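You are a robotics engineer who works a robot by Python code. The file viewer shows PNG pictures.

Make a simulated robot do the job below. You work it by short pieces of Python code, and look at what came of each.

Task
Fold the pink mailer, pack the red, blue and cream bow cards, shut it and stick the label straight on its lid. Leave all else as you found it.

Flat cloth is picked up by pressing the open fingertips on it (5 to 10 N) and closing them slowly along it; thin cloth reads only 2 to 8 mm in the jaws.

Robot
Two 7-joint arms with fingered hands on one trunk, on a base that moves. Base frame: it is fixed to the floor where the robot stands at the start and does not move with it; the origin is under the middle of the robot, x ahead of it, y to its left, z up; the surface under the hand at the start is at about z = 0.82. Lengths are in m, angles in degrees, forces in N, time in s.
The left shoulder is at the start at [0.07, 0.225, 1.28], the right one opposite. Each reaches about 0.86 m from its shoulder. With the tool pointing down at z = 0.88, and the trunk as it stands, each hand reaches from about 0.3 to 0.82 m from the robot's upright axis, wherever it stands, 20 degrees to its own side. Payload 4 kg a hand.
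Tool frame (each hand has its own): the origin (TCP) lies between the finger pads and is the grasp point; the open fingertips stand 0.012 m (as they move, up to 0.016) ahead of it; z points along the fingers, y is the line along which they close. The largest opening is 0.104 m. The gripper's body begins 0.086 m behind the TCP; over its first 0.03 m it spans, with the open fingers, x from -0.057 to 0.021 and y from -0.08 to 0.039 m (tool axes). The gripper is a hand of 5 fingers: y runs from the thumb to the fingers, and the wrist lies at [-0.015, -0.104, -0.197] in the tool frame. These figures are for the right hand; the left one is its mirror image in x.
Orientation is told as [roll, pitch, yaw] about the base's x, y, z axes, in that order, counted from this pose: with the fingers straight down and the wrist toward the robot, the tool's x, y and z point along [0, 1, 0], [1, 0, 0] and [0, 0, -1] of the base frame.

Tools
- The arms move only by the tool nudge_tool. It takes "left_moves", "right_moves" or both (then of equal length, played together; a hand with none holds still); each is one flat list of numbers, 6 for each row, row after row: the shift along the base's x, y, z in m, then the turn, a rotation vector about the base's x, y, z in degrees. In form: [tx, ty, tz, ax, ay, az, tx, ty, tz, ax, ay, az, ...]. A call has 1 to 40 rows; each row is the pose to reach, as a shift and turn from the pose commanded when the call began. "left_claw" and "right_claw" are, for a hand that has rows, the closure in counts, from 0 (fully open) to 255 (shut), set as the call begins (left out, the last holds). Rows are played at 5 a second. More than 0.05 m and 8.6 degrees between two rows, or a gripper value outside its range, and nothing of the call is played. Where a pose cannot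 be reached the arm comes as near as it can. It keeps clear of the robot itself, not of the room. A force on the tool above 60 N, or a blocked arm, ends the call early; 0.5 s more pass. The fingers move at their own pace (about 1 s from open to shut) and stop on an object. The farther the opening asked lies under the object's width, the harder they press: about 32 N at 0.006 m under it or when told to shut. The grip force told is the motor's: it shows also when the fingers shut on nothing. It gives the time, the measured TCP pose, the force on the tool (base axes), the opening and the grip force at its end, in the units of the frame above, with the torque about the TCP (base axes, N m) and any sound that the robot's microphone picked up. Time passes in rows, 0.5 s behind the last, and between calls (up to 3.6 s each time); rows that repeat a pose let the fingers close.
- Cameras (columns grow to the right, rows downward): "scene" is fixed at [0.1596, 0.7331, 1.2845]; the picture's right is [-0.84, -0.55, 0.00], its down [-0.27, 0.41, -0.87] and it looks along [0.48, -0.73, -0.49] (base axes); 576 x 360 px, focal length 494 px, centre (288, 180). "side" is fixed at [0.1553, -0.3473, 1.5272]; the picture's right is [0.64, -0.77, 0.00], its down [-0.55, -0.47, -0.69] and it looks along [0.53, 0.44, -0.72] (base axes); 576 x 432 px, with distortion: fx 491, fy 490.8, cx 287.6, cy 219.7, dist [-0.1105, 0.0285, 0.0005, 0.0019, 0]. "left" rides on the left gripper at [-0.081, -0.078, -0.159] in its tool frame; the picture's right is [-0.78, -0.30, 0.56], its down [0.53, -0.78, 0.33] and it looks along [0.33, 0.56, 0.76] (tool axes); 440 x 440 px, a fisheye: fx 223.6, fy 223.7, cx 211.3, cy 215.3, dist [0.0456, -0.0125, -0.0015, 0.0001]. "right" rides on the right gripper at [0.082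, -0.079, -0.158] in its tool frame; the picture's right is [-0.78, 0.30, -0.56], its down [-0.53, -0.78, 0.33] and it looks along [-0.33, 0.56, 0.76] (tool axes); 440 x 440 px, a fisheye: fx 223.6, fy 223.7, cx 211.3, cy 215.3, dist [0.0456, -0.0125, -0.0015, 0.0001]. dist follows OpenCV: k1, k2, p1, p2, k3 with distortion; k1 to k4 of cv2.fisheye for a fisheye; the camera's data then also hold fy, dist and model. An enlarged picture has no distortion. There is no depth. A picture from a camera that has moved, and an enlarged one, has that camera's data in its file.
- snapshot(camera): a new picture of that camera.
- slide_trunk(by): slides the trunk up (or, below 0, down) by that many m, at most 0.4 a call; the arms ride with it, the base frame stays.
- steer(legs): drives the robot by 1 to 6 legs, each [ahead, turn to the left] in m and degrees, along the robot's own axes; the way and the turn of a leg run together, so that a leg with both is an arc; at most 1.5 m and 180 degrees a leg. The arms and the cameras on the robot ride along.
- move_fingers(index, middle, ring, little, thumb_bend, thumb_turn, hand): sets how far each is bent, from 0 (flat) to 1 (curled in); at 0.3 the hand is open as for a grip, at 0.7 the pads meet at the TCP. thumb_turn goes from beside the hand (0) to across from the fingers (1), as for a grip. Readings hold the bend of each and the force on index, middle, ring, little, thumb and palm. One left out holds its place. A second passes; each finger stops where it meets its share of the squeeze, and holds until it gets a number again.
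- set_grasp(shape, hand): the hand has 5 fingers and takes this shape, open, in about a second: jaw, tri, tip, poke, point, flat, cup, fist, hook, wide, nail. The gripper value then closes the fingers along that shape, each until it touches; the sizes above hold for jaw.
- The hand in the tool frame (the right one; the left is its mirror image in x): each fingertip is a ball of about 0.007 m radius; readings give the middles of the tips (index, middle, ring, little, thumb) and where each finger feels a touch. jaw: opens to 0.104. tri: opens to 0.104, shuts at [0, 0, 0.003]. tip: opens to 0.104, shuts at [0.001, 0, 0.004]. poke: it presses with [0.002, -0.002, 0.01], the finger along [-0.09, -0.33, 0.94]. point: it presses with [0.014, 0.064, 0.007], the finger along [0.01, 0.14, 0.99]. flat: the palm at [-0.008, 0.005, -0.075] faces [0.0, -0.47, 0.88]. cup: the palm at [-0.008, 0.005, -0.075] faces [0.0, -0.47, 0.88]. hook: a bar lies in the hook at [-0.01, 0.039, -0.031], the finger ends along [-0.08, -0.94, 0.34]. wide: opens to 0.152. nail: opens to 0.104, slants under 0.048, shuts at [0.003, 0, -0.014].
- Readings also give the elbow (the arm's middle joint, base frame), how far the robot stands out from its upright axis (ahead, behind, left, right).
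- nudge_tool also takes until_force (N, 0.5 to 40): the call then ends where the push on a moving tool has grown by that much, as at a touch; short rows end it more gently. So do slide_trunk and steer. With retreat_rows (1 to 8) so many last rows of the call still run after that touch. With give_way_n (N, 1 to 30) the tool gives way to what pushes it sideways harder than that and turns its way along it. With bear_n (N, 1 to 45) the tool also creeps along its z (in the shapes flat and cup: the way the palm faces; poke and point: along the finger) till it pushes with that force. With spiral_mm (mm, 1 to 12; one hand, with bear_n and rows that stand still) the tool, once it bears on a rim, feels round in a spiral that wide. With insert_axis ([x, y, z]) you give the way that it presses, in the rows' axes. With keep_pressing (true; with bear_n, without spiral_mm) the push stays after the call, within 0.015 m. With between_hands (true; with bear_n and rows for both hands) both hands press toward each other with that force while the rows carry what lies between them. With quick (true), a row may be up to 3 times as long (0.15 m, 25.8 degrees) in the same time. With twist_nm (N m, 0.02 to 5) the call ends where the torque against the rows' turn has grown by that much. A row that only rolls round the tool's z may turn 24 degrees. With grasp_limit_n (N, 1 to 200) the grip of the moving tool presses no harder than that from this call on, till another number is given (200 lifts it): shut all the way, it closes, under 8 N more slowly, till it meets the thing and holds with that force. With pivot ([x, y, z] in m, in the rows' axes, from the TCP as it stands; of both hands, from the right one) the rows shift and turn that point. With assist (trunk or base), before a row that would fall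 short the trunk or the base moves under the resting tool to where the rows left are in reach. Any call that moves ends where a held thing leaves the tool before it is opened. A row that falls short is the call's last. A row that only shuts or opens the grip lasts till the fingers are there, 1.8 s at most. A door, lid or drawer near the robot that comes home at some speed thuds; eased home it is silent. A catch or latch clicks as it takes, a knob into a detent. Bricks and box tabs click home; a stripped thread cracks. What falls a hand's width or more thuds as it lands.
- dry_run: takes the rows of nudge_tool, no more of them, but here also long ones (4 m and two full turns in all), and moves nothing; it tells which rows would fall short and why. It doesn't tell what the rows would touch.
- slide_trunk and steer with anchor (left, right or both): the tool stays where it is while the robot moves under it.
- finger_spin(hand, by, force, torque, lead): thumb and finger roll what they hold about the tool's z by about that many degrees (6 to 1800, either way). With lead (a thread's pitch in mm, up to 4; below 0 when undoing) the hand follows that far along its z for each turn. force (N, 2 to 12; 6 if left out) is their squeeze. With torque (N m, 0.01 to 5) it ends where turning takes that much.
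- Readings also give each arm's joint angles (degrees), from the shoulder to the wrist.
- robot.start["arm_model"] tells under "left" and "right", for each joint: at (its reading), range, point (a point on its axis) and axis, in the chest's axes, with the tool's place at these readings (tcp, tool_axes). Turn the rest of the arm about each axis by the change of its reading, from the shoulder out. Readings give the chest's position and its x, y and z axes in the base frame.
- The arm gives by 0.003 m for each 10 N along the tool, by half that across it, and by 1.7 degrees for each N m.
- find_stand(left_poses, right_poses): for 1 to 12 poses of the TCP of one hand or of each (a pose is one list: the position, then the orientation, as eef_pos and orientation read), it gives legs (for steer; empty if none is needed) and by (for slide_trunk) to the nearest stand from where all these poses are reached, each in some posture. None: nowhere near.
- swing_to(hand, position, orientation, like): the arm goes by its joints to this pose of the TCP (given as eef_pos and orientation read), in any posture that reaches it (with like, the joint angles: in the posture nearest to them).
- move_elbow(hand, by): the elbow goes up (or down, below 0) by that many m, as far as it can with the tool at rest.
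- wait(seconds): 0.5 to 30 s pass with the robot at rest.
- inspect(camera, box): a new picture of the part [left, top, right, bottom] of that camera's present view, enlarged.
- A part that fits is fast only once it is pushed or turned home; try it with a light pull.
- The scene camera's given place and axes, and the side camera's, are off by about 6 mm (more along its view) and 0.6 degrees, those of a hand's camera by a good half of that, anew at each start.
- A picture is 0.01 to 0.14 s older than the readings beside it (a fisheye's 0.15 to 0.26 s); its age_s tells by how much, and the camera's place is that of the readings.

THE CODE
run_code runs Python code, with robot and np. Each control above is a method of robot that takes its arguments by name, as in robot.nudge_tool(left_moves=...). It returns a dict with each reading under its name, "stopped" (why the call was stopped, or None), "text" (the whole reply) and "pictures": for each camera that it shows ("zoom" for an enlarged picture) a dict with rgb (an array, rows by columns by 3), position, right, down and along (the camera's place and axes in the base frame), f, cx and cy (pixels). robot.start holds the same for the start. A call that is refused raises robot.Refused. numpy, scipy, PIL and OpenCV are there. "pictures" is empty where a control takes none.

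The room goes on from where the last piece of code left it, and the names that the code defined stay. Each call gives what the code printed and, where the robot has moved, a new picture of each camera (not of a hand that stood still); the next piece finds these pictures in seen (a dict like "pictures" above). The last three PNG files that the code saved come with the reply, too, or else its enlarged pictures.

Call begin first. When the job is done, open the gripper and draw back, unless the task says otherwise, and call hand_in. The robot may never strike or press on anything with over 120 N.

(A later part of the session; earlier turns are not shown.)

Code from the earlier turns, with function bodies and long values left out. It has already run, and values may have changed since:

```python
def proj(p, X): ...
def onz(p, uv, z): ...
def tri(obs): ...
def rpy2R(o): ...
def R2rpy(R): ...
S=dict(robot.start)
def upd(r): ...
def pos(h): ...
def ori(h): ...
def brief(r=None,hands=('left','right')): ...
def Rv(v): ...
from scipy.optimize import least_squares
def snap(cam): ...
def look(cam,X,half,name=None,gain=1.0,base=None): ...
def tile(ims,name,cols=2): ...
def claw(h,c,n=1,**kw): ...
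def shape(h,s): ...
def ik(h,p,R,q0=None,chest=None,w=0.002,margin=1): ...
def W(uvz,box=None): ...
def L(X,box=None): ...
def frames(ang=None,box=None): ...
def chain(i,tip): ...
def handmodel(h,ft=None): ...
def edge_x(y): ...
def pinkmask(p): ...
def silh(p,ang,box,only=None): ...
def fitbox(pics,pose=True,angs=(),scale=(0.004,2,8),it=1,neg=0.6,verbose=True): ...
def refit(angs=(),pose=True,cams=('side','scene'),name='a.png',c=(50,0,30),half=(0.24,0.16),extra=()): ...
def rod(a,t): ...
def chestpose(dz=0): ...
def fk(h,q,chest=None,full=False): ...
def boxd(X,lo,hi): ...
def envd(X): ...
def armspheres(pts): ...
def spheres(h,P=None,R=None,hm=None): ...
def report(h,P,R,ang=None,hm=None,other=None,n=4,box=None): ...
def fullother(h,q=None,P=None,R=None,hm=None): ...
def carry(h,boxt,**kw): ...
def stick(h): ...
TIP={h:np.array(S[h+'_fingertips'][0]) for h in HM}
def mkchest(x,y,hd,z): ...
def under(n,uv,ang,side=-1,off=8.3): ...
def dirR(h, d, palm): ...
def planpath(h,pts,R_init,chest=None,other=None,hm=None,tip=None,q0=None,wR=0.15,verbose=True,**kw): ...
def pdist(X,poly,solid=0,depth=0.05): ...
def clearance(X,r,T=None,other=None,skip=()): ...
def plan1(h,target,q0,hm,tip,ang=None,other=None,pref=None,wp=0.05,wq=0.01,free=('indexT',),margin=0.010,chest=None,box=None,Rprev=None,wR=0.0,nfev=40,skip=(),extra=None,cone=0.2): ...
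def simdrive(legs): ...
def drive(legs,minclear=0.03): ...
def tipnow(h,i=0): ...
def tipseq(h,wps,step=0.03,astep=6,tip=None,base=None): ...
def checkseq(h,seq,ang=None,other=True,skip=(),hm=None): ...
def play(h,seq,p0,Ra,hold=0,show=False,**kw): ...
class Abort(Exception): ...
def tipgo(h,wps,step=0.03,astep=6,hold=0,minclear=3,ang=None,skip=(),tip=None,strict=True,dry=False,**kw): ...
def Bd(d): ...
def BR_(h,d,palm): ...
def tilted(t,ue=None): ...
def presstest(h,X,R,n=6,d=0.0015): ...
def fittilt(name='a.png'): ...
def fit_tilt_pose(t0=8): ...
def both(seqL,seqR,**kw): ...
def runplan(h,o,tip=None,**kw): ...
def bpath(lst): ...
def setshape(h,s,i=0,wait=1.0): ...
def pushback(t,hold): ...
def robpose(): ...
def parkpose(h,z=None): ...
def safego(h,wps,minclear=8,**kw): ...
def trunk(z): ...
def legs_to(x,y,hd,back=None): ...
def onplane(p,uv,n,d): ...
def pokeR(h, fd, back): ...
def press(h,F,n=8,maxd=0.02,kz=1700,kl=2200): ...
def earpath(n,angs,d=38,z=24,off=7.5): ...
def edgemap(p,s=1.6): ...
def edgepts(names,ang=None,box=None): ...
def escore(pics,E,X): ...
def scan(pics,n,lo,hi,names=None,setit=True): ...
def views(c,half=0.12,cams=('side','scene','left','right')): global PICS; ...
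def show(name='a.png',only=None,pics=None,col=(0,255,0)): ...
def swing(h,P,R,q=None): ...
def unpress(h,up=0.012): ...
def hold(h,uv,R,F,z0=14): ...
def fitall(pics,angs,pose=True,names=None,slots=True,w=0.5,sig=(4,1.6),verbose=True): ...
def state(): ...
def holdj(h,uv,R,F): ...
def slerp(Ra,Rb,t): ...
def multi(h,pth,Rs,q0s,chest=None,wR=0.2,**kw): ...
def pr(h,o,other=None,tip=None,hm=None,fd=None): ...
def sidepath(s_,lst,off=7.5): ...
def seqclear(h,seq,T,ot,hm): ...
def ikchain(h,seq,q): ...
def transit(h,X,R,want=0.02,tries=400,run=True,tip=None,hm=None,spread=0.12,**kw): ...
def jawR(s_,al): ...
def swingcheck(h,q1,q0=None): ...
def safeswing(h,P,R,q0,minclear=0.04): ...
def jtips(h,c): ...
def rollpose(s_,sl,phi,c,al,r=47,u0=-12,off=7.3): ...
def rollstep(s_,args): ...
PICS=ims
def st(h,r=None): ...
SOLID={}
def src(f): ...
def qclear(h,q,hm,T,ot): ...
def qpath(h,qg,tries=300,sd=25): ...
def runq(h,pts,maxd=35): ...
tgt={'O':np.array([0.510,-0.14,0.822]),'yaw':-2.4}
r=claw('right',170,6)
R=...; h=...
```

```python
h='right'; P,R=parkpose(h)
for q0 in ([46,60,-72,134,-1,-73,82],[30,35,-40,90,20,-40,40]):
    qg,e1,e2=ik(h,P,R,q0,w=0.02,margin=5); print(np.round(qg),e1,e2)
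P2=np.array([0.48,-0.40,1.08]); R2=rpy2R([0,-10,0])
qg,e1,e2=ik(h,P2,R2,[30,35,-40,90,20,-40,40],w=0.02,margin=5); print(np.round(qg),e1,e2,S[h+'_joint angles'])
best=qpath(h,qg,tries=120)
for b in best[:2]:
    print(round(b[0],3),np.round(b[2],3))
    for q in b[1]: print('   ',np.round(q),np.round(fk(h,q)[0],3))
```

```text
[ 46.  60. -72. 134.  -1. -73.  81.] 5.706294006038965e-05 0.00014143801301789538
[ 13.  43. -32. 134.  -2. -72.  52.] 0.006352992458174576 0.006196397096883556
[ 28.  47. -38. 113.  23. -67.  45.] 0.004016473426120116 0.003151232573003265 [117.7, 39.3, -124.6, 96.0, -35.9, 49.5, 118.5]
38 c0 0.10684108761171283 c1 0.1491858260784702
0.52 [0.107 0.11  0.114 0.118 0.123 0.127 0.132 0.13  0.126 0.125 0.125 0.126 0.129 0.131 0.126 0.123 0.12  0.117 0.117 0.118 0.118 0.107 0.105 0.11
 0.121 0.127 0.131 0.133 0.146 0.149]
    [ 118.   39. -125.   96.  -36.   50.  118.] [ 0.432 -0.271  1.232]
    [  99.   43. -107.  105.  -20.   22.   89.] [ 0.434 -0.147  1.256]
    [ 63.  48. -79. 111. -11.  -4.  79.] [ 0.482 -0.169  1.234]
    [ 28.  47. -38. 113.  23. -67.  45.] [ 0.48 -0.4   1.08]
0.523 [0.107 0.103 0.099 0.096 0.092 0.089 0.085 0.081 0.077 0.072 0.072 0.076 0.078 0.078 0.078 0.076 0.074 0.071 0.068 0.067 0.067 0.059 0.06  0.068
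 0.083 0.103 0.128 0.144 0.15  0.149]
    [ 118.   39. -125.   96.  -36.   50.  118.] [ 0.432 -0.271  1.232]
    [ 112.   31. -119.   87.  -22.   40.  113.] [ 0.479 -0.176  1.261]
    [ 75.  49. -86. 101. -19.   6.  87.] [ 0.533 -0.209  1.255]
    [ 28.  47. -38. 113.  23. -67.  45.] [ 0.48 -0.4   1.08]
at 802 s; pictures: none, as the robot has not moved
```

```python
runq(h,best[0][1],maxd=45)
brief()
a=look('right',[0.62,-0.64,0.83],0.22); b=look('scene',[0.62,-0.64,0.83],0.12)
tile([a,b],'a.png')
```

```text
swing None [98.2, 43.0, -106.6, 105.4, -20.4, 22.1, 90.2] [0.2331, -0.5877, 1.4325]
swing None [63.5, 48.6, -78.9, 110.8, -13.3, -3.7, 81.4] [0.193, -0.6097, 1.2991]
swing None [44.0, 47.2, -56.4, 112.0, 6.7, -35.4, 60.0] [0.153, -0.6085, 1.2383]
swing None [27.6, 47.0, -37.7, 113.6, 22.7, -67.0, 44.8] [0.1025, -0.6053, 1.1992]
t=808.2 stopped=None
 left p=[0.4356, 0.0421, 1.132] o=[0.0, -25.2, -1.8] F=[-0.6, -0.6, 0.5] open=0.0001 ff=[0.0, 0.0, 0.0, 0.1, 0.1, 0.0]
 right p=[0.4804, -0.3993, 1.0801] o=[0.1, -10.1, 0.1] F=[-0.5, 0.0, -0.4] open=0.0355 ff=[0.0, 0.0, 0.1, 0.1, 0.1, 0.1]
at 808 s; pictures: scene, right, side, a.png
```

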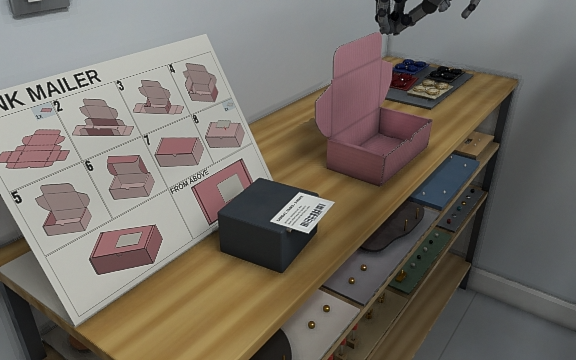

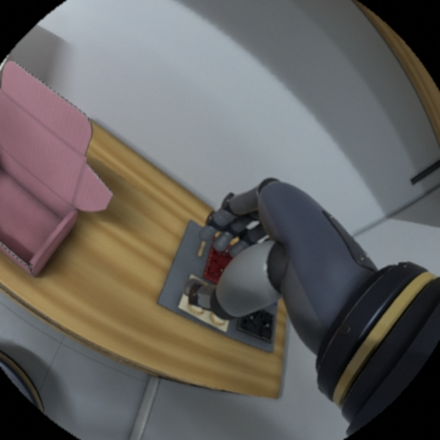

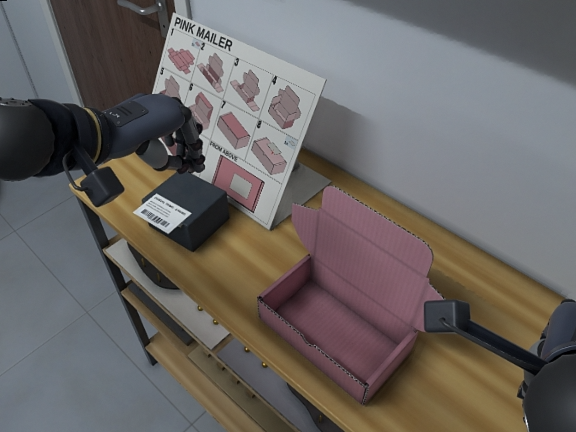

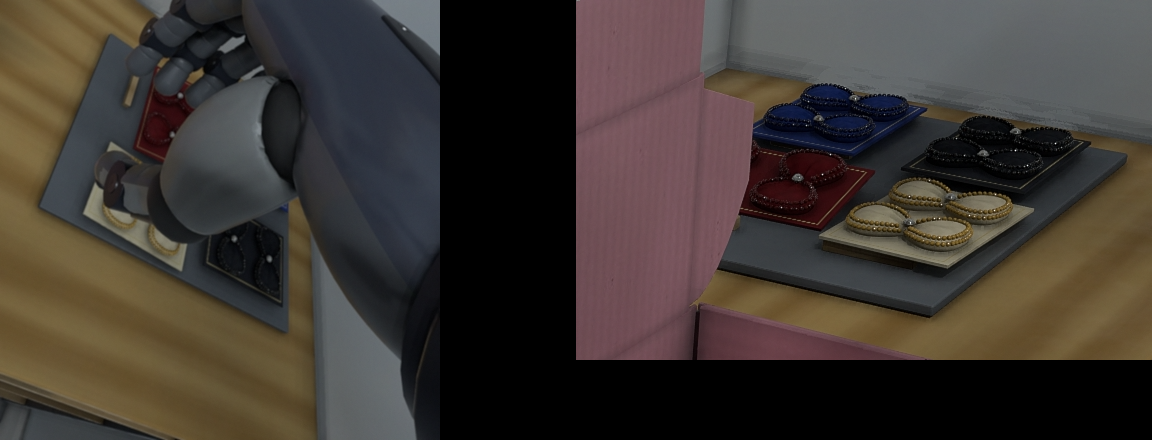

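```python
print(S['robot x, y, heading'],S['stands out'])
legs=legs_to(0.06,-0.24,-8); print(legs); simdrive(legs)
legs=[[0.0,-30],[0.165,0],[0,24]]; simdrive(legs)
```

```text
[-0.0721, -0.141, -2.0] [0.618, 0.27, 0.571, 0.539]
[[0, np.float64(-34.849072914686985)], [np.float64(0.16508001090380386), 0], [0, np.float64(28.849072914686985)]]
end 0.06 -0.24 -8.0 {'table': 0.245, 'block': 0.245, 'board': 0.156, 'cards': 0.206, 'wall': 0.012, 'shelf': 0.068, 'box': 0.063, 'base': 0.066}
end 0.068 -0.228 -8.0 {'table': 0.245, 'block': 0.243, 'board': 0.149, 'cards': 0.206, 'wall': 0.052, 'shelf': 0.08, 'box': 0.063, 'base': 0.059}
at 808 s; pictures: none, as the robot has not moved
```

```python
drive([[0.0,-20],[0.14,0],[0,16]])
brief(); print(S['chest position'])
CAMP={'right':np.array([0.082,-0.079,-0.158]),'left':np.array([-0.081,-0.078,-0.159])}
a=snap('right'); b=snap('left'); tile([a,b],'a.png')
```

```text
end 0.058 -0.193 -6.0 {'table': 0.245, 'block': 0.24, 'board': 0.148, 'cards': 0.206, 'wall': 0.095, 'shelf': 0.136, 'box': 0.063, 'base': 0.07}
[0.058, -0.194, -6.4] None
t=812.0 stopped=None
 left p=[0.5787, -0.0506, 1.1321] o=[0.1, -25.2, -6.1] F=[-1.0, -0.2, 0.3] open=0.0001 ff=[0.0, 0.0, 0.1, 0.0, 0.1, 0.0]
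 right p=[0.5905, -0.4925, 1.0817] o=[-0.1, -10.0, -4.2] F=[0.9, 0.5, 0.6] open=0.0355 ff=[0.0, 0.1, 0.0, 0.0, 0.0, 0.0]
[0.059, -0.1938, 1.4021]
at 812 s; pictures: scene, right, left, side, a.png
```

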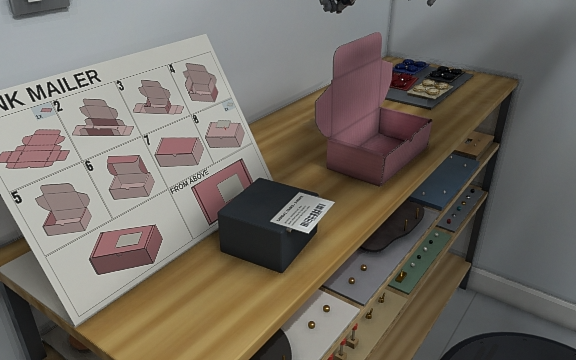

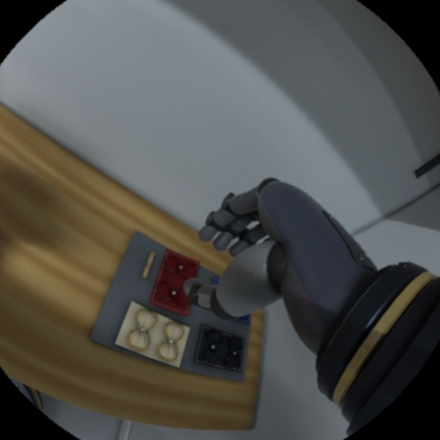

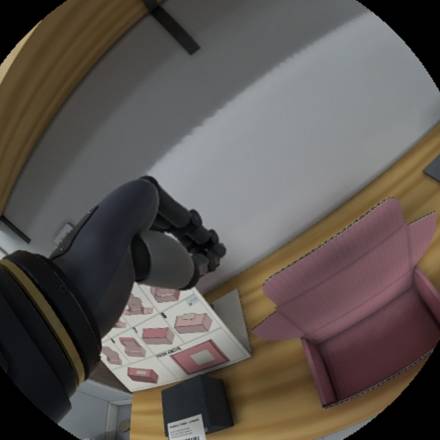

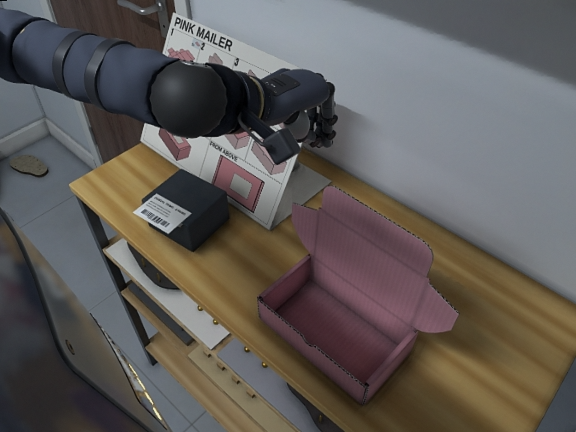

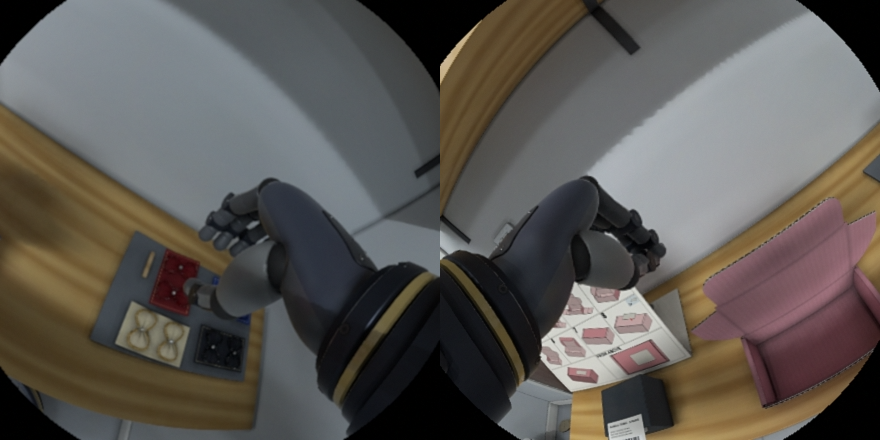

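```python
h='left'
transit(h,np.array([0.45,0.17,1.22]),Rv([0,0,35])@rpy2R([0,-30,0]))
trunk(1.25)
CAMA={'right':np.array([[-0.78,0.30,-0.56],[-0.53,-0.78,0.33],[-0.33,0.56,0.76]]),'left':np.array([[-0.78,-0.30,0.56],[0.53,-0.78,0.33],[0.33,0.56,0.76]])}
def viewpose(h,X,vd,dist,uv=(120,230),n=36):
    # camera at X-vd*dist, target seen at pixel uv; search the roll about the view ray
    vd=np.asarray(vd,float)/np.linalg.norm(vd); C=np.asarray(X)-vd*dist
    dx,dy=(uv[0]-211.3)/223.6,(uv[1]-215.3)/223.7; th=np.hypot(dx,dy)/1.01; dc=np.array([np.sin(th)*dx/np.hypot(dx,dy),np.sin(th)*dy/np.hypot(dx,dy),np.cos(th)])
    dt=dc@CAMA[h]; dt/=np.linalg.norm(dt); ax=np.cross(dt,vd); Ra=Rv(ax/np.linalg.norm(ax)*np.degrees(np.arccos(dt@vd)))
    hm=handmodel(h); T=frames(); ot=fullother('left' if h=='right' else 'right'); out=[]
    sv_=dict(SOLID); SOLID.clear()
    for a in np.arange(n)*360/n:
        R=Rv(vd*a)@Ra; P=C-R@CAMP[h]; q,e1,e2=ik(h,P,R,None,w=0.02,margin=8)
        if e1>1 or e2>1: continue
        c=qclear(h,q,hm,T,ot)[0]; out.append((c,np.abs(q-S[h+'_joint angles']).max(),P,R,q))
    SOLID.update(sv_)
    out=[o for o in out if o[0]>0.025]; out.sort(key=lambda o:o[1]); return out
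for vd,d in (([0.3,-0.2,-1],0.30),([0.5,-0.6,-1],0.28),([0.2,-0.5,-1],0.28)):
    o=viewpose('right',[0.62,-0.65,0.84],vd,d,(110,250))
    for c,dq,P,R,q in o[:3]: print(vd,round(c,3),round(dq),np.round(P,3),np.round(R2rpy(R)),np.round(q))
```

```text
dry: left hand would fall short: row 3, 4, 5, 6, 7 (row 3: joint 4 at its end (1 is at the shoulder); short by 0.039 m and 6.0 degrees; the last pose is in reach with the trunk moved by -0.25 m; with assist the robot looks for a place 
Traceback (most recent call last):
  File "code121", line 2, in <module>
    transit(h,np.array([0.45,0.17,1.22]),Rv([0,0,35])@rpy2R([0,-30,0]))
    ~~~~~~~^^^^^^^^^^^^^^^^^^^^^^^^^^^^^^^^^^^^^^^^^^^^^^^^^^^^^^^^^^^^
  File "code80", line 40, in transit
    raise Abort('no transit (%d clear)'%len(cs))
Abort: no transit (1 clear)
at 812 s; pictures: scene, side
```

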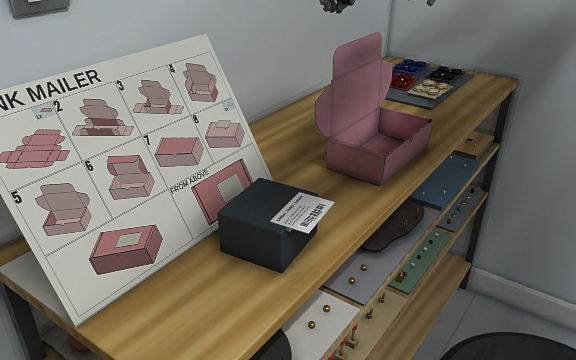

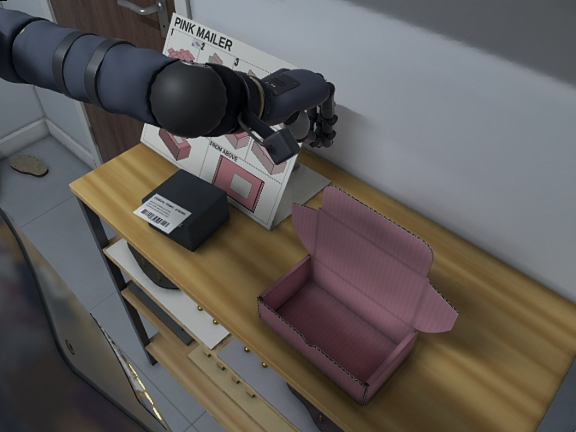

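```python
h='left'
transit(h,np.array([0.52,0.22,1.17]),Rv([0,0,25])@rpy2R([0,-25,0]))
trunk(1.25)
CAMA={'right':np.array([[-0.78,0.30,-0.56],[-0.53,-0.78,0.33],[-0.33,0.56,0.76]]),'left':np.array([[-0.78,-0.30,0.56],[0.53,-0.78,0.33],[0.33,0.56,0.76]])}
def viewpose(h,X,vd,dist,uv=(120,230),n=36):
    # camera at X-vd*dist, target seen at pixel uv; search the roll about the view ray
    vd=np.asarray(vd,float)/np.linalg.norm(vd); C=np.asarray(X)-vd*dist
    dx,dy=(uv[0]-211.3)/223.6,(uv[1]-215.3)/223.7; th=np.hypot(dx,dy)/1.01; dc=np.array([np.sin(th)*dx/np.hypot(dx,dy),np.sin(th)*dy/np.hypot(dx,dy),np.cos(th)])
    dt=dc@CAMA[h]; dt/=np.linalg.norm(dt); ax=np.cross(dt,vd); Ra=Rv(ax/np.linalg.norm(ax)*np.degrees(np.arccos(dt@vd)))
    hm=handmodel(h); T=frames(); ot=fullother('left' if h=='right' else 'right'); out=[]
    sv_=dict(SOLID); SOLID.clear()
    for a in np.arange(n)*360/n:
        R=Rv(vd*a)@Ra; P=C-R@CAMP[h]; q,e1,e2=ik(h,P,R,None,w=0.02,margin=8)
        if e1>1 or e2>1: continue
        c=qclear(h,q,hm,T,ot)[0]; out.append((c,np.abs(q-S[h+'_joint angles']).max(),P,R,q))
    SOLID.update(sv_)
    out=[o for o in out if o[0]>0.025]; out.sort(key=lambda o:o[1]); return out
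for vd,d in (([0.3,-0.2,-1],0.30),([0.5,-0.6,-1],0.28),([0.2,-0.5,-1],0.28)):
    o=viewpose('right',[0.62,-0.65,0.84],vd,d,(110,250))
    for c,dq,P,R,q in o[:3]: print(vd,round(c,3),round(dq),np.round(P,3),np.round(R2rpy(R)),np.round(q))
```

```text
left tip [ -9.6 358.4 345. ] F [-0.1, 0.4, -0.7] ff [0.0, 0.0, 0.1, 0.0, 0.0, 0.1] q [ 40 105 -70 139   4 -62 108]
chest [0.0588, -0.1945, 1.2532] None
[0.3, -0.2, -1] 0.062 16 [ 0.573 -0.709  0.97 ] [  1.  -5. -32.] [ 26.  63. -24. 101.  36. -69.  50.]
[0.3, -0.2, -1] 0.065 17 [ 0.56  -0.706  0.965] [  5.  -5. -41.] [ 21.  62. -21. 105.  32. -73.  62.]
[0.3, -0.2, -1] 0.063 18 [ 0.587 -0.709  0.974] [ -2.  -5. -22.] [ 30.  62. -27.  97.  41. -66.  38.]
[0.5, -0.6, -1] 0.072 12 [ 0.594 -0.668  0.97 ] [-23. -14.  -8.] [ 30.  59. -37. 108.  15. -68.  38.]
[0.5, -0.6, -1] 0.073 13 [ 0.581 -0.672  0.966] [-18. -18. -17.] [ 25.  59. -33. 111.  10. -70.  49.]
[0.5, -0.6, -1] 0.076 18 [ 0.567 -0.675  0.961] [-13. -20. -27.] [ 20.  58. -30. 113.   5. -74.  59.]
[0.2, -0.5, -1] 0.094 16 [ 0.608 -0.679  0.97 ] [-19.  -4. -20.] [ 40.  51. -38.  97.  22. -81.  36.]
[0.2, -0.5, -1] 0.094 17 [ 0.594 -0.68   0.968] [-16.  -7. -29.] [ 36.  52. -35. 101.  18. -85.  46.]
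[0.2, -0.5, -1] 0.096 20 [ 0.622 -0.675  0.972] [-22.  -0. -11.] [ 44.  50. -40.  93.  27. -79.  25.]
at 816 s; pictures: scene, right, left, side
```

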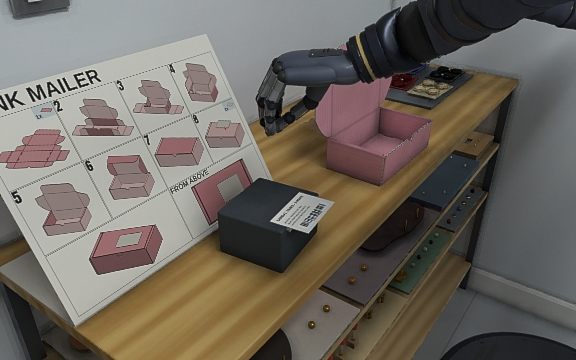

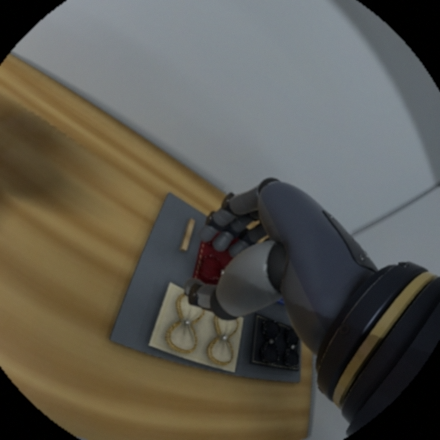

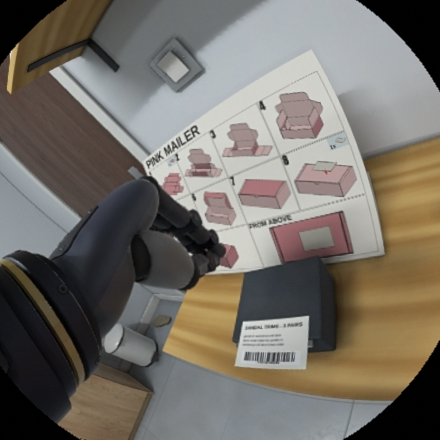

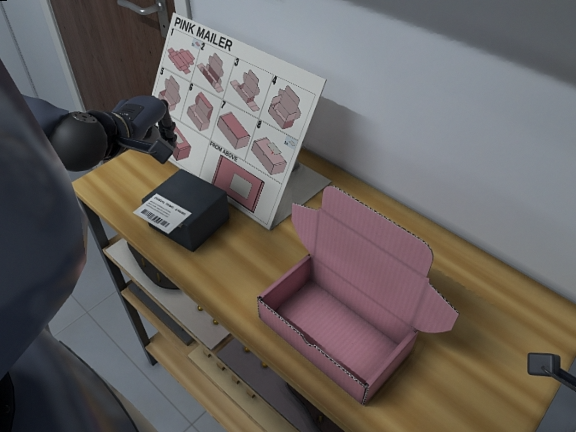

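```python
h='right'
claw(h,255,4)
o=viewpose('right',[0.62,-0.65,0.84],[0.2,-0.5,-1],0.28,(110,250)); c,dq,P,R,q=o[0]
transit(h,P,R)
CV={}
def cardviews(tag):
    b=snap('right'); ims=[]
    for n,X in (('cream',[0.555,-0.565,0.84]),('red',[0.675,-0.58,0.84]),('blue',[0.68,-0.735,0.84]),('all',[0.62,-0.65,0.84])):
        p=look('right',X,0.10 if n!='all' else 0.24,base=b); CV[tag,n]=p; ims.append(np.clip(np.asarray(p['rgb'])*1.6,0,255).astype(np.uint8))
    tile(ims,tag+'.png')
cardviews('v1')
```

```text
right tip [ 135.1 -528.1  141.8] F [0.3, 0.7, -0.5] ff [0.0, 0.0, 0.0, 0.0, 0.0, 0.1] q [ 40  51 -37  97  22 -81  35]
at 821 s; pictures: scene, right, side, v1.png
```

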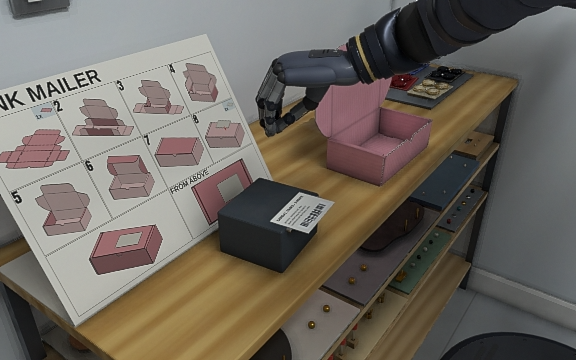

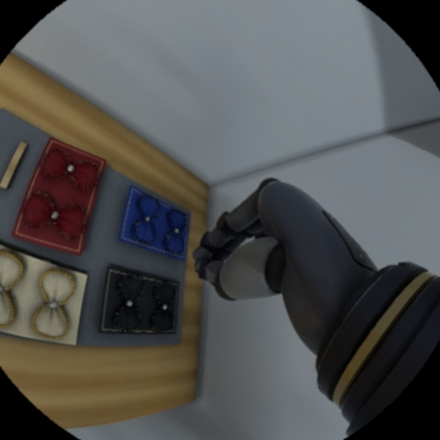

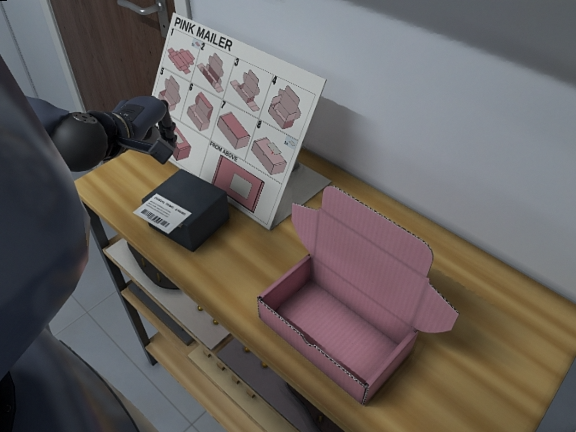

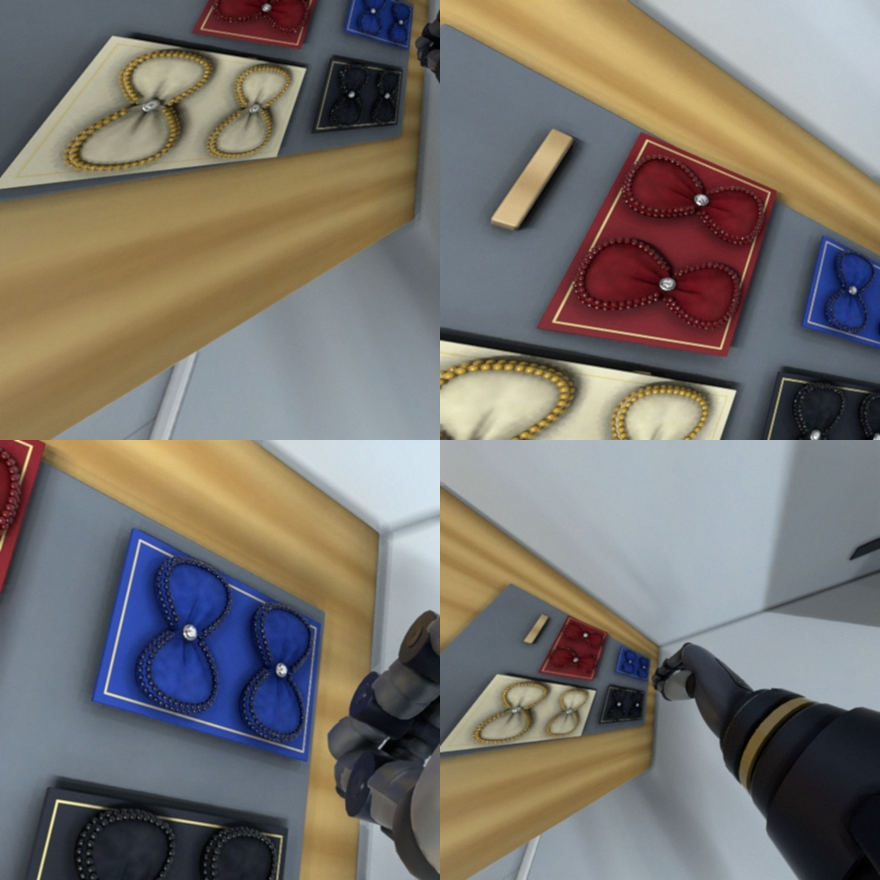

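```python
for tag,vd,d,uv in (('v2',[0.45,0.1,-1],0.33,(130,230)),('v3',[0.75,-0.9,-0.75],0.33,(130,240))):
    o=viewpose('right',[0.62,-0.62,0.84],vd,d,uv)
    if not o: print(tag,'none'); continue
    c,dq,P,R,q=o[0]; print(tag,round(c,3),np.round(P,3),np.round(R2rpy(R)),np.round(q))
    try:
        transit(h,P,R); cardviews(tag)
    except Abort as e: print(e)
```

```text
v2 0.054 [ 0.547 -0.703  0.963] [ 18.   1. -20.] [ 10.  55.   4.  95.  60. -67.  22.]
right tip [  73.  -553.2  138.7] F [-0.6, -0.2, -0.6] ff [0.0, 0.0, 0.0, 0.1, 0.1, 0.0] q [ 14  71 -15  95  71 -51  30]
v3 0.082 [ 0.596 -0.51   0.958] [-58.  37.  39.] [ 51.  38. -67. 108.  16. -93. -25.]
right tip [ 105.6 -363.   127.3] F [0.1, -0.4, 0.1] ff [0.0, 0.0, 0.0, 0.1, 0.1, 0.0] q [ 52  38 -68 108  16 -94 -24]
at 826 s; pictures: scene, right, side, v2.png, v3.png
```

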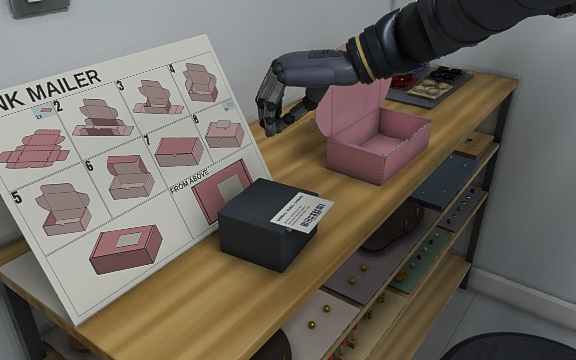

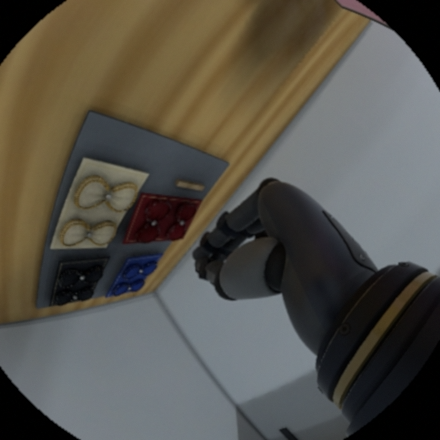

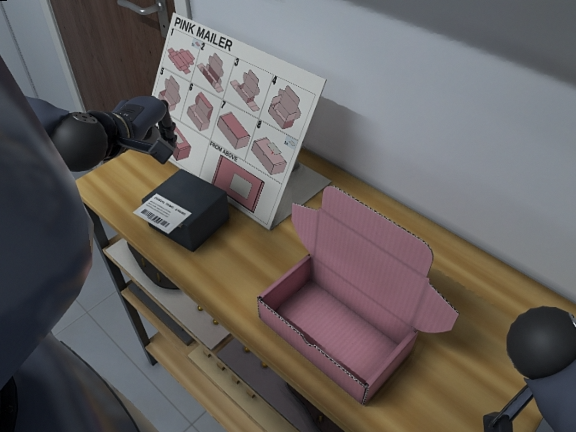

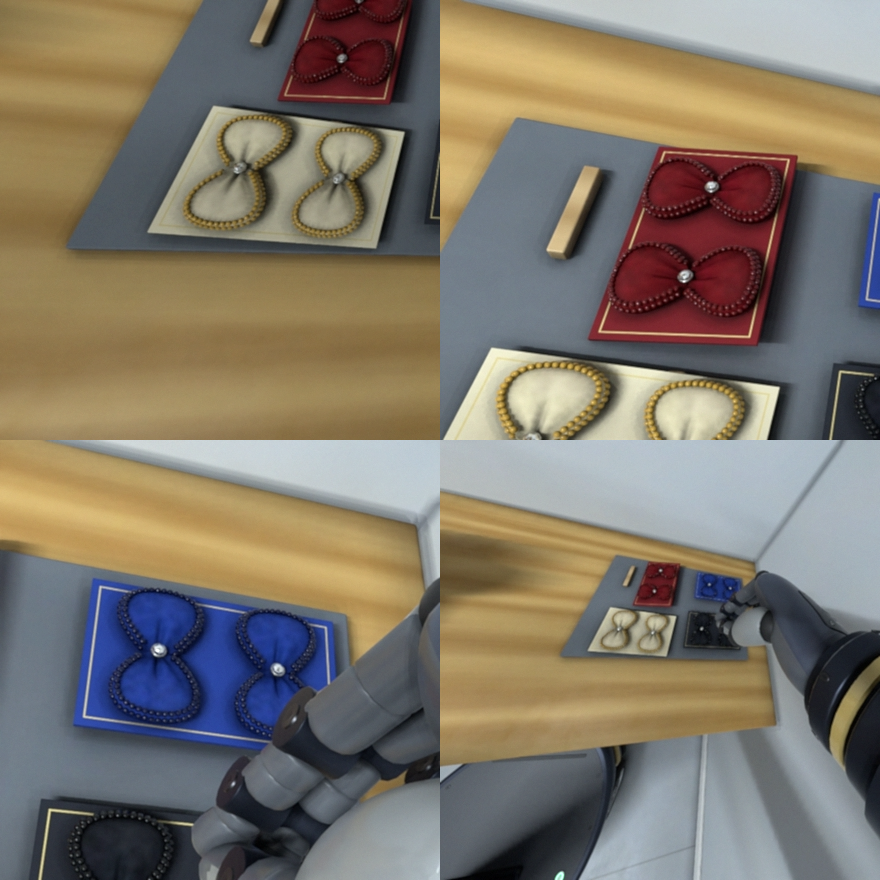

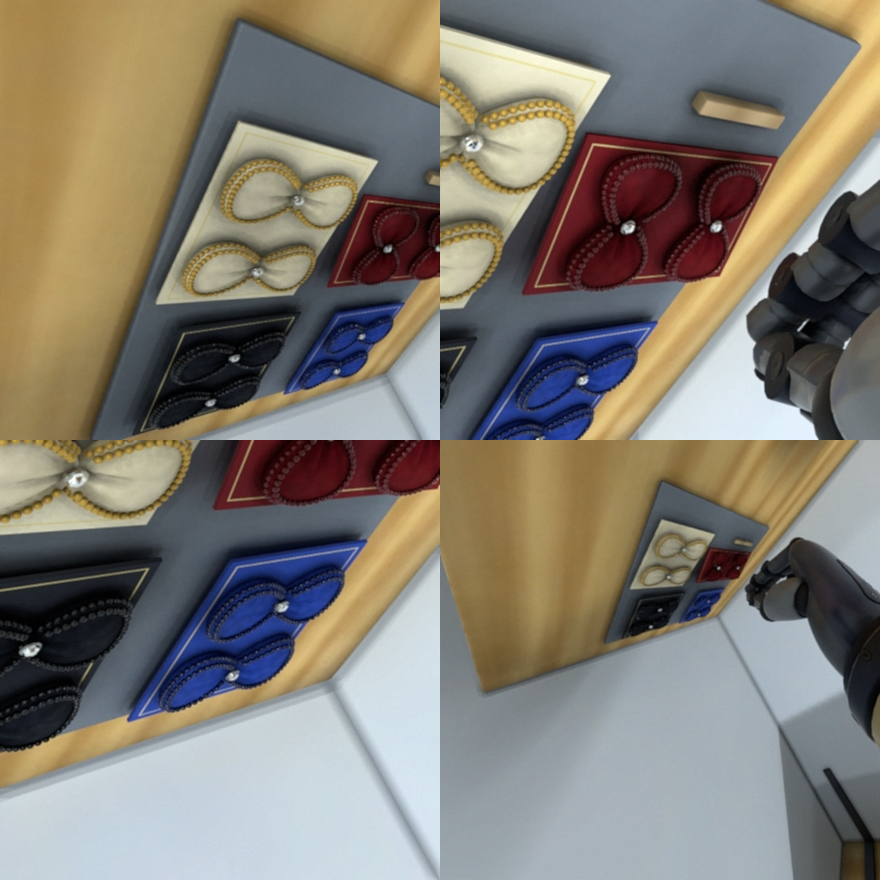

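```python
OBS={'cream':{'++':dict(v1=(113,36),v2=(214,106),v3=(377,160)),'+-':dict(v1=(306,66),v2=(405,131)),'--':dict(v1=(275,157),v2=(377,248),v3=(156,304)),'-+':dict(v2=(148,232),v3=(239,122)),
 'g1':dict(v1=(151,106),v2=(239,168),v3=(298,201)),'g2':dict(v1=(254,108),v2=(338,178),v3=(257,272))},
'red':{'++':dict(v1=(202,134),v2=(221,146),v3=(337,157)),'+-':dict(v1=(337,191),v2=(357,155),v3=(281,276)),'--':dict(v1=(287,354),v2=(318,344),v3=(83,293)),'-+':dict(v1=(98,326),v2=(149,339),v3=(148,133)),
 'g1':dict(v1=(261,200),v2=(272,186),v3=(276,227)),'g2':dict(v1=(227,284),v2=(245,276),v3=(188,228)),
 'stick_near':dict(v1=(65,226),v2=(117,254),v3=(266,100)),'stick_far':dict(v1=(124,134),v2=(153,167),v3=(342,116)),'matcorner':dict(v2=(78,118),v3=(419,42))},
'blue':{'++':dict(v1=(134,89),v2=(94,138),v3=(367,101)),'+-':dict(v1=(325,172),v2=(338,177)),'--':dict(v1=(307,320),v3=(128,280)),'-+':dict(v1=(93,260),v2=(74,284),v3=(231,120)),
 'g1':dict(v1=(190,192),v2=(159,210),v3=(281,167)),'g2':dict(v1=(281,230),v2=(277,230),v3=(233,236))}}
CP={}
for n,d in OBS.items():
    for k,o in d.items():
        X,res=tri([(CV[t,n],uv) for t,uv in o.items()]); CP[n,k]=X; print(n,k,np.round(X,4),np.round(res*1000,1))
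    print('  sides',[round(np.linalg.norm(CP[n,a]-CP[n,b])*1000,1) for a,b in (('++','+-'),('+-','--'),('--','-+'),('-+','++'))])
X,res=tri([(CV['v2','cream'],(68,247)),(CV['v3','cream'],(240,19))]); print('mat corner',X,res)
```

```text
cream ++ [ 0.6    -0.5077  0.8384] [1.5 1.2 2.4]
cream +- [ 0.5934 -0.6325  0.8316] [0.1 0.1]
cream -- [ 0.5101 -0.6254  0.84  ] [3.1 1.4 2.1]
cream -+ [ 0.5193 -0.5022  0.8404] [1.6 1.6]
cream g1 [ 0.5569 -0.5379  0.8476] [1.9 0.5 2. ]
cream g2 [ 0.5525 -0.5953  0.8474] [2.7 0.8 2.2]
  sides [np.float64(125.2), np.float64(84.1), np.float64(123.5), np.float64(80.9)]
red ++ [ 0.7372 -0.545   0.8288] [1.2 2.2 1.9]
red +- [ 0.7344 -0.6226  0.8461] [1.2 0.7 0.5]
red -- [ 0.6097 -0.6194  0.8454] [2.2 0.6 1.8]
red -+ [ 0.6115 -0.5408  0.8306] [1.9 0.6 2.2]
red g1 [ 0.7017 -0.5811  0.8459] [1.7 1.2 1.4]
red g2 [ 0.6431 -0.5793  0.8467] [1.9 0.8 1.6]
red stick_near [ 0.6554 -0.5154  0.8332] [0.7 0.9 0.3]
red stick_far [ 0.7131 -0.5169  0.8321] [0.4 1.8 1.4]
red matcorner [ 0.7455 -0.4692  0.8238] [3.1 3.1]
  sides [np.float64(79.6), np.float64(124.7), np.float64(80.0), np.float64(125.9)]
blue ++ [ 0.7205 -0.6706  0.8385] [1.4 0.7 0.8]
blue +- [ 0.7271 -0.8035  0.8303] [2.2 2.2]
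blue -- [ 0.6349 -0.7869  0.8427] [1. 1.]
blue -+ [ 0.6404 -0.6673  0.8383] [1.7 0.6 1.2]
blue g1 [ 0.6786 -0.7019  0.8472] [1.9 0.9 1.3]
blue g2 [ 0.6756 -0.7582  0.8486] [1.8 1.7 1.5]
  sides [np.float64(133.4), np.float64(94.5), np.float64(119.8), np.float64(80.2)]
mat corner [ 0.5125 -0.4621  0.8285] [0.0021 0.0021]
at 826 s; pictures: none, as the robot has not moved
```

```python
h='right'
transit(h,W([-30,-170,170]),rpy2R([0,0,20]))
shape(h,'wide'); upd(robot.wait(seconds=1.5)); WT={}
for c in (0,25,45,65,90):
    claw(h,c,4,grasp_limit_n=8); WT[c]=np.array(S[h+'_fingertips']); print(c,S[h+'_opening'],np.round(WT[c]*1000,1).tolist(),S[h+'_bend'])
claw(h,45,4)
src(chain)
a=look('side',pos(h)+[0,0,0.03],0.13); b=look('scene',pos(h)+[0,0,0.03],0.11); c=look('right',pos(h),0.12)
tile([a,b,c],'a.png')
```

```text
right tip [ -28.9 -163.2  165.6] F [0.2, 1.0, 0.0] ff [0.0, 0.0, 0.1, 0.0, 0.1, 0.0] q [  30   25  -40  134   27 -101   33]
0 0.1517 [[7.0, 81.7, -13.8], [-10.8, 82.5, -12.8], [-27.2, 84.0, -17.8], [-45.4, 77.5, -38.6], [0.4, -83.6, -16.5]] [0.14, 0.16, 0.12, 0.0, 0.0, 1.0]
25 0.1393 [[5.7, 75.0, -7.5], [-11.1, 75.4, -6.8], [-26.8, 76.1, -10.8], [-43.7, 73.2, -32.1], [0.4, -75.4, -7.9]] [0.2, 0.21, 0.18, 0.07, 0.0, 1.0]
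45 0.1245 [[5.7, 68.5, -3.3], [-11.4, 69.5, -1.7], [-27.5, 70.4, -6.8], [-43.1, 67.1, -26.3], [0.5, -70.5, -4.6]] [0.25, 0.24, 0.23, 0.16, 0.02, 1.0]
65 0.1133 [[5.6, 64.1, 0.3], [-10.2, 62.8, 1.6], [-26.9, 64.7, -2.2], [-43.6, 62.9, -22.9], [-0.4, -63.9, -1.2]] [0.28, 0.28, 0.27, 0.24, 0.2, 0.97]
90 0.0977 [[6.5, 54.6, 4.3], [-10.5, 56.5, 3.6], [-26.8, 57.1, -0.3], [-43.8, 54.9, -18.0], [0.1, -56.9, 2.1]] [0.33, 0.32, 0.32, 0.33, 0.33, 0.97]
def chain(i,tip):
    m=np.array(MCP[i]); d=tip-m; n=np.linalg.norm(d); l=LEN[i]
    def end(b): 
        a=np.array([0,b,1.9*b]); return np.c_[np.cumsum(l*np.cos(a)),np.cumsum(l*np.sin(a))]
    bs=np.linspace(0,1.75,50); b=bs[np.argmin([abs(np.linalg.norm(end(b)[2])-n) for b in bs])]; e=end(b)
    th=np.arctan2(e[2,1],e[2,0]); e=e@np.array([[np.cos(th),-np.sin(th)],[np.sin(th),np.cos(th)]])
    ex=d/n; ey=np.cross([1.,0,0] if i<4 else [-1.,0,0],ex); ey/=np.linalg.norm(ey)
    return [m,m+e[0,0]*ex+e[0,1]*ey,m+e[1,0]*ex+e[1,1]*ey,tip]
at 840 s; pictures: scene, right, side, a.png
```

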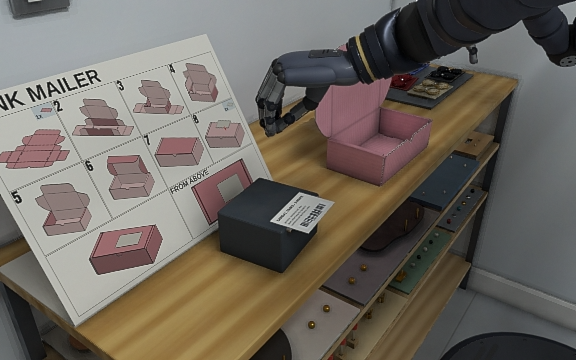

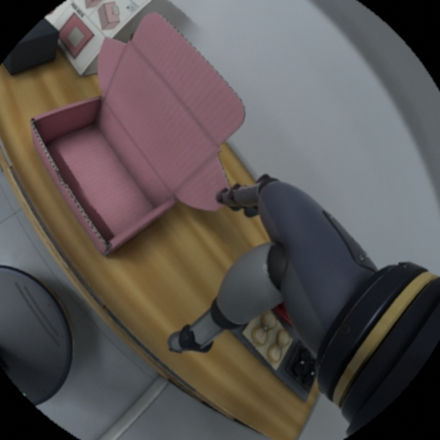

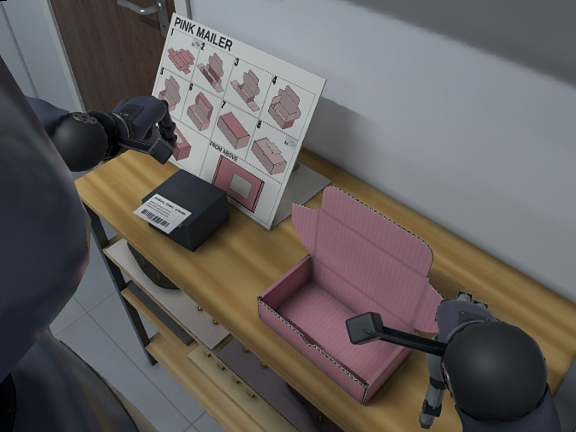

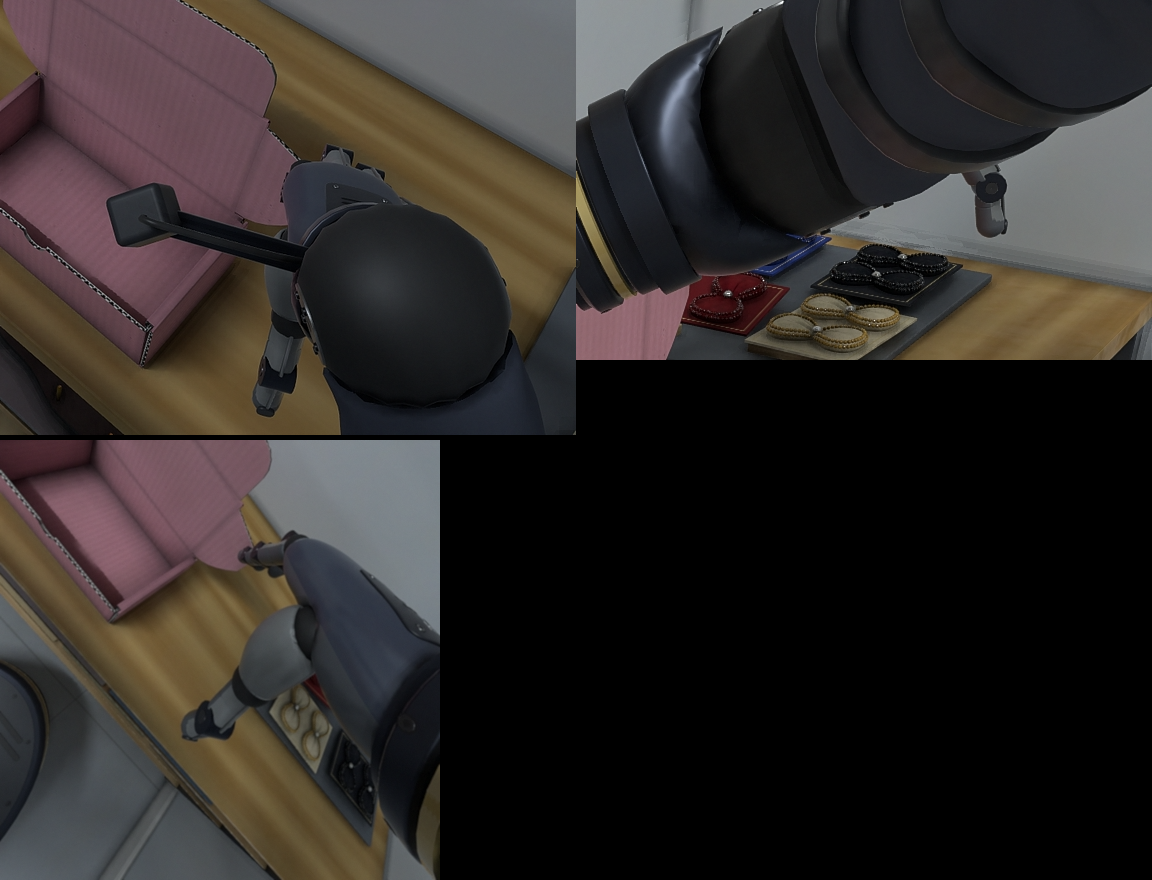

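```python
CL,CW=0.125,0.080
def cardpts(c,yaw,tilt,longx):
    R=Rv([0,0,yaw])@Rv([tilt,0,0]); a,b=(CL/2,CW/2) if longx else (CW/2,CL/2)
    d={k:np.array([a*(1 if k[0]=='+' else -1),b*(1 if k[1]=='+' else -1),0]) for k in('++','+-','--','-+')}
    return {k:c+R@v for k,v in d.items()}
CARD={}
for n in OBS:
    lx=n=='red'
    def f(z):
        d=cardpts(z[:3],z[3],z[4] if lx else 0,lx); return np.concatenate([proj(CV[t,n],d[k])[0]-uv for k in d for t,uv in OBS[n][k].items()])
    s=least_squares(f,np.r_[np.mean([CP[n,k] for k in('++','+-','--','-+')],0),0,0]); CARD[n]=s.x; print(n,np.round(s.x,4),'rms px',np.sqrt(np.mean(s.fun**2)).round(1))
# black card corners from v1 and v2 on the card plane
print('black',onz(CV['v2','blue'],[(42,359)],0.838),onz(CV['v3','blue'],[(161,118)],0.838),onz(CV['v1','cream'],[(331,55),(311,132),(402,68),(398,124)],0.838))
print('wall',onz(CV['v3','blue'],[(330,240),(0,353)],0.821),onz(CV['v1','blue'],[(380,92)],0.821))
hmw=handmodel('right',WT[45]); sv_=dict(SOLID); SOLID.clear(); ot=fullother('left')
for zc in (1.2,1.3,1.4):
  ch=(np.array([*S['chest position'][:2],zc]),chestpose()[1])
  for nm,P,R in (('cream90',np.r_[CARD['cream'][:2],0.832],rpy2R([0,0,87])),('cream-90',np.r_[CARD['cream'][:2],0.832],rpy2R([0,0,-93])),('red',np.r_[CARD['red'][:2],0.832],rpy2R([-12,0,0])),('blue-90',np.r_[CARD['blue'][:2],0.832],rpy2R([0,0,-93])),('box',W([-10,0,6]),jawR('R',0))):
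    best_=[]
    for q0 in ([30,35,-40,90,20,-40,40],[54,49,-52,95,120,-66,-62],[30,35,-40,90,60,-80,-40],[30,35,-40,90,-20,-60,140]):
        q,e1,e2=ik('right',P,R,q0,ch,w=0.02,margin=5)
        if e1<1 and e2<1:
            _,_,J=fk('right',q,ch,True); A,ra=armspheres(J); best_.append((np.round(q).astype(int).tolist(),round((A[:,1]-ra).min(),2)))
    print(zc,nm,best_[:3])
SOLID.update(sv_)
```

```text
cream [ 0.5545 -0.5672  0.8395 -4.1341  0.    ] rms px 2.3
red [  0.6726  -0.5819   0.8381  -1.6396 -11.6684] rms px 2.3
blue [ 0.6792 -0.7315  0.8387 -1.3579  0.    ] rms px 3.4
black [[ 0.6051 -0.6579  0.838 ]] [[ 0.6054 -0.66    0.838 ]] [[ 0.6085 -0.6552  0.838 ]
 [ 0.5273 -0.6511  0.838 ]
 [ 0.6039 -0.7784  0.838 ]
 [ 0.5219 -0.7793  0.838 ]]
wall [[ 0.8213 -0.8751  0.821 ]
 [ 0.6054 -0.8754  0.821 ]] [[ 0.8175 -0.8686  0.821 ]]
1.2 cream90 [([39, 39, -25, 69, 83, -95, -85], np.float64(-0.71)), ([54, 51, -61, 69, 107, -78, -87], np.float64(-0.75)), ([39, 40, -26, 69, 84, -94, -85], np.float64(-0.71))]
1.2 cream-90 [([58, 41, -74, 91, 39, -110, 131], np.float64(-0.71)), ([58, 41, -74, 91, 39, -110, 131], np.float64(-0.71)), ([58, 41, -74, 91, 39, -110, 131], np.float64(-0.71))]
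1.2 red [([43, 39, -45, 81, 31, -63, 21], np.float64(-0.7)), ([44, 40, -47, 81, 32, -62, 22], np.float64(-0.7)), ([35, 29, -25, 81, 22, -69, 8], np.float64(-0.66))]
1.2 blue-90 [([61, 23, -38, 32, 6, -84, 89], np.float64(-0.66)), ([72, 28, -82, 32, 45, -79, 99], np.float64(-0.67)), ([62, 24, -44, 32, 11, -84, 90], np.float64(-0.66))]
1.2 box [([45, 11, -63, 91, 63, -70, -31], np.float64(-0.55)), ([54, 14, -75, 91, 71, -61, -27], np.float64(-0.57)), ([37, 6, -52, 91, 55, -78, -36], np.float64(-0.52))]
1.3 cream90 [([36, 33, -25, 54, 77, -87, -98], np.float64(-0.71)), ([49, 43, -63, 54, 107, -72, -99], np.float64(-0.71)), ([37, 34, -29, 54, 80, -86, -98], np.float64(-0.71))]
1.3 cream-90 [([26, 20, -30, 79, -7, -105, 104], np.float64(-0.6)), ([39, 32, -57, 79, 18, -103, 122], np.float64(-0.66)), ([24, 15, -23, 79, -14, -104, 99], np.float64(-0.58))]
1.3 red [([39, 34, -48, 67, 26, -49, 21], np.float64(-0.67)), ([39, 34, -47, 67, 25, -49, 21], np.float64(-0.67)), ([31, 25, -26, 67, 17, -53, 7], np.float64(-0.63))]
1.3 blue-90 []
1.3 box [([37, 8, -64, 78, 61, -60, -43], np.float64(-0.53)), ([46, 11, -78, 78, 70, -52, -38], np.float64(-0.55)), ([32, 5, -55, 78, 55, -66, -47], np.float64(-0.51))]
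1.4 cream90 [([47, 19, -13, 12, 61, -78, -124], np.float64(-0.69)), ([50, 23, -63, 12, 109, -73, -124], np.float64(-0.7)), ([47, 20, -28, 12, 75, -77, -124], np.float64(-0.69))]
1.4 cream-90 [([27, 15, -34, 58, -8, -88, 111], np.float64(-0.57)), ([39, 24, -65, 58, 18, -87, 126], np.float64(-0.62)), ([27, 15, -32, 58, -9, -88, 110], np.float64(-0.57))]
1.4 red [([39, 24, -51, 43, 23, -31, 19], np.float64(-0.62)), ([37, 22, -44, 43, 21, -32, 15], np.float64(-0.61)), ([34, 18, -28, 43, 15, -34, 5], np.float64(-0.6))]
1.4 blue-90 []
1.4 box [([31, 1, -59, 57, 60, -52, -61], np.float64(-0.49)), ([42, 5, -82, 57, 78, -41, -55], np.float64(-0.51)), ([28, -1, -53, 57, 56, -55, -63], np.float64(-0.48))]
at 840 s; pictures: none, as the robot has not moved
```

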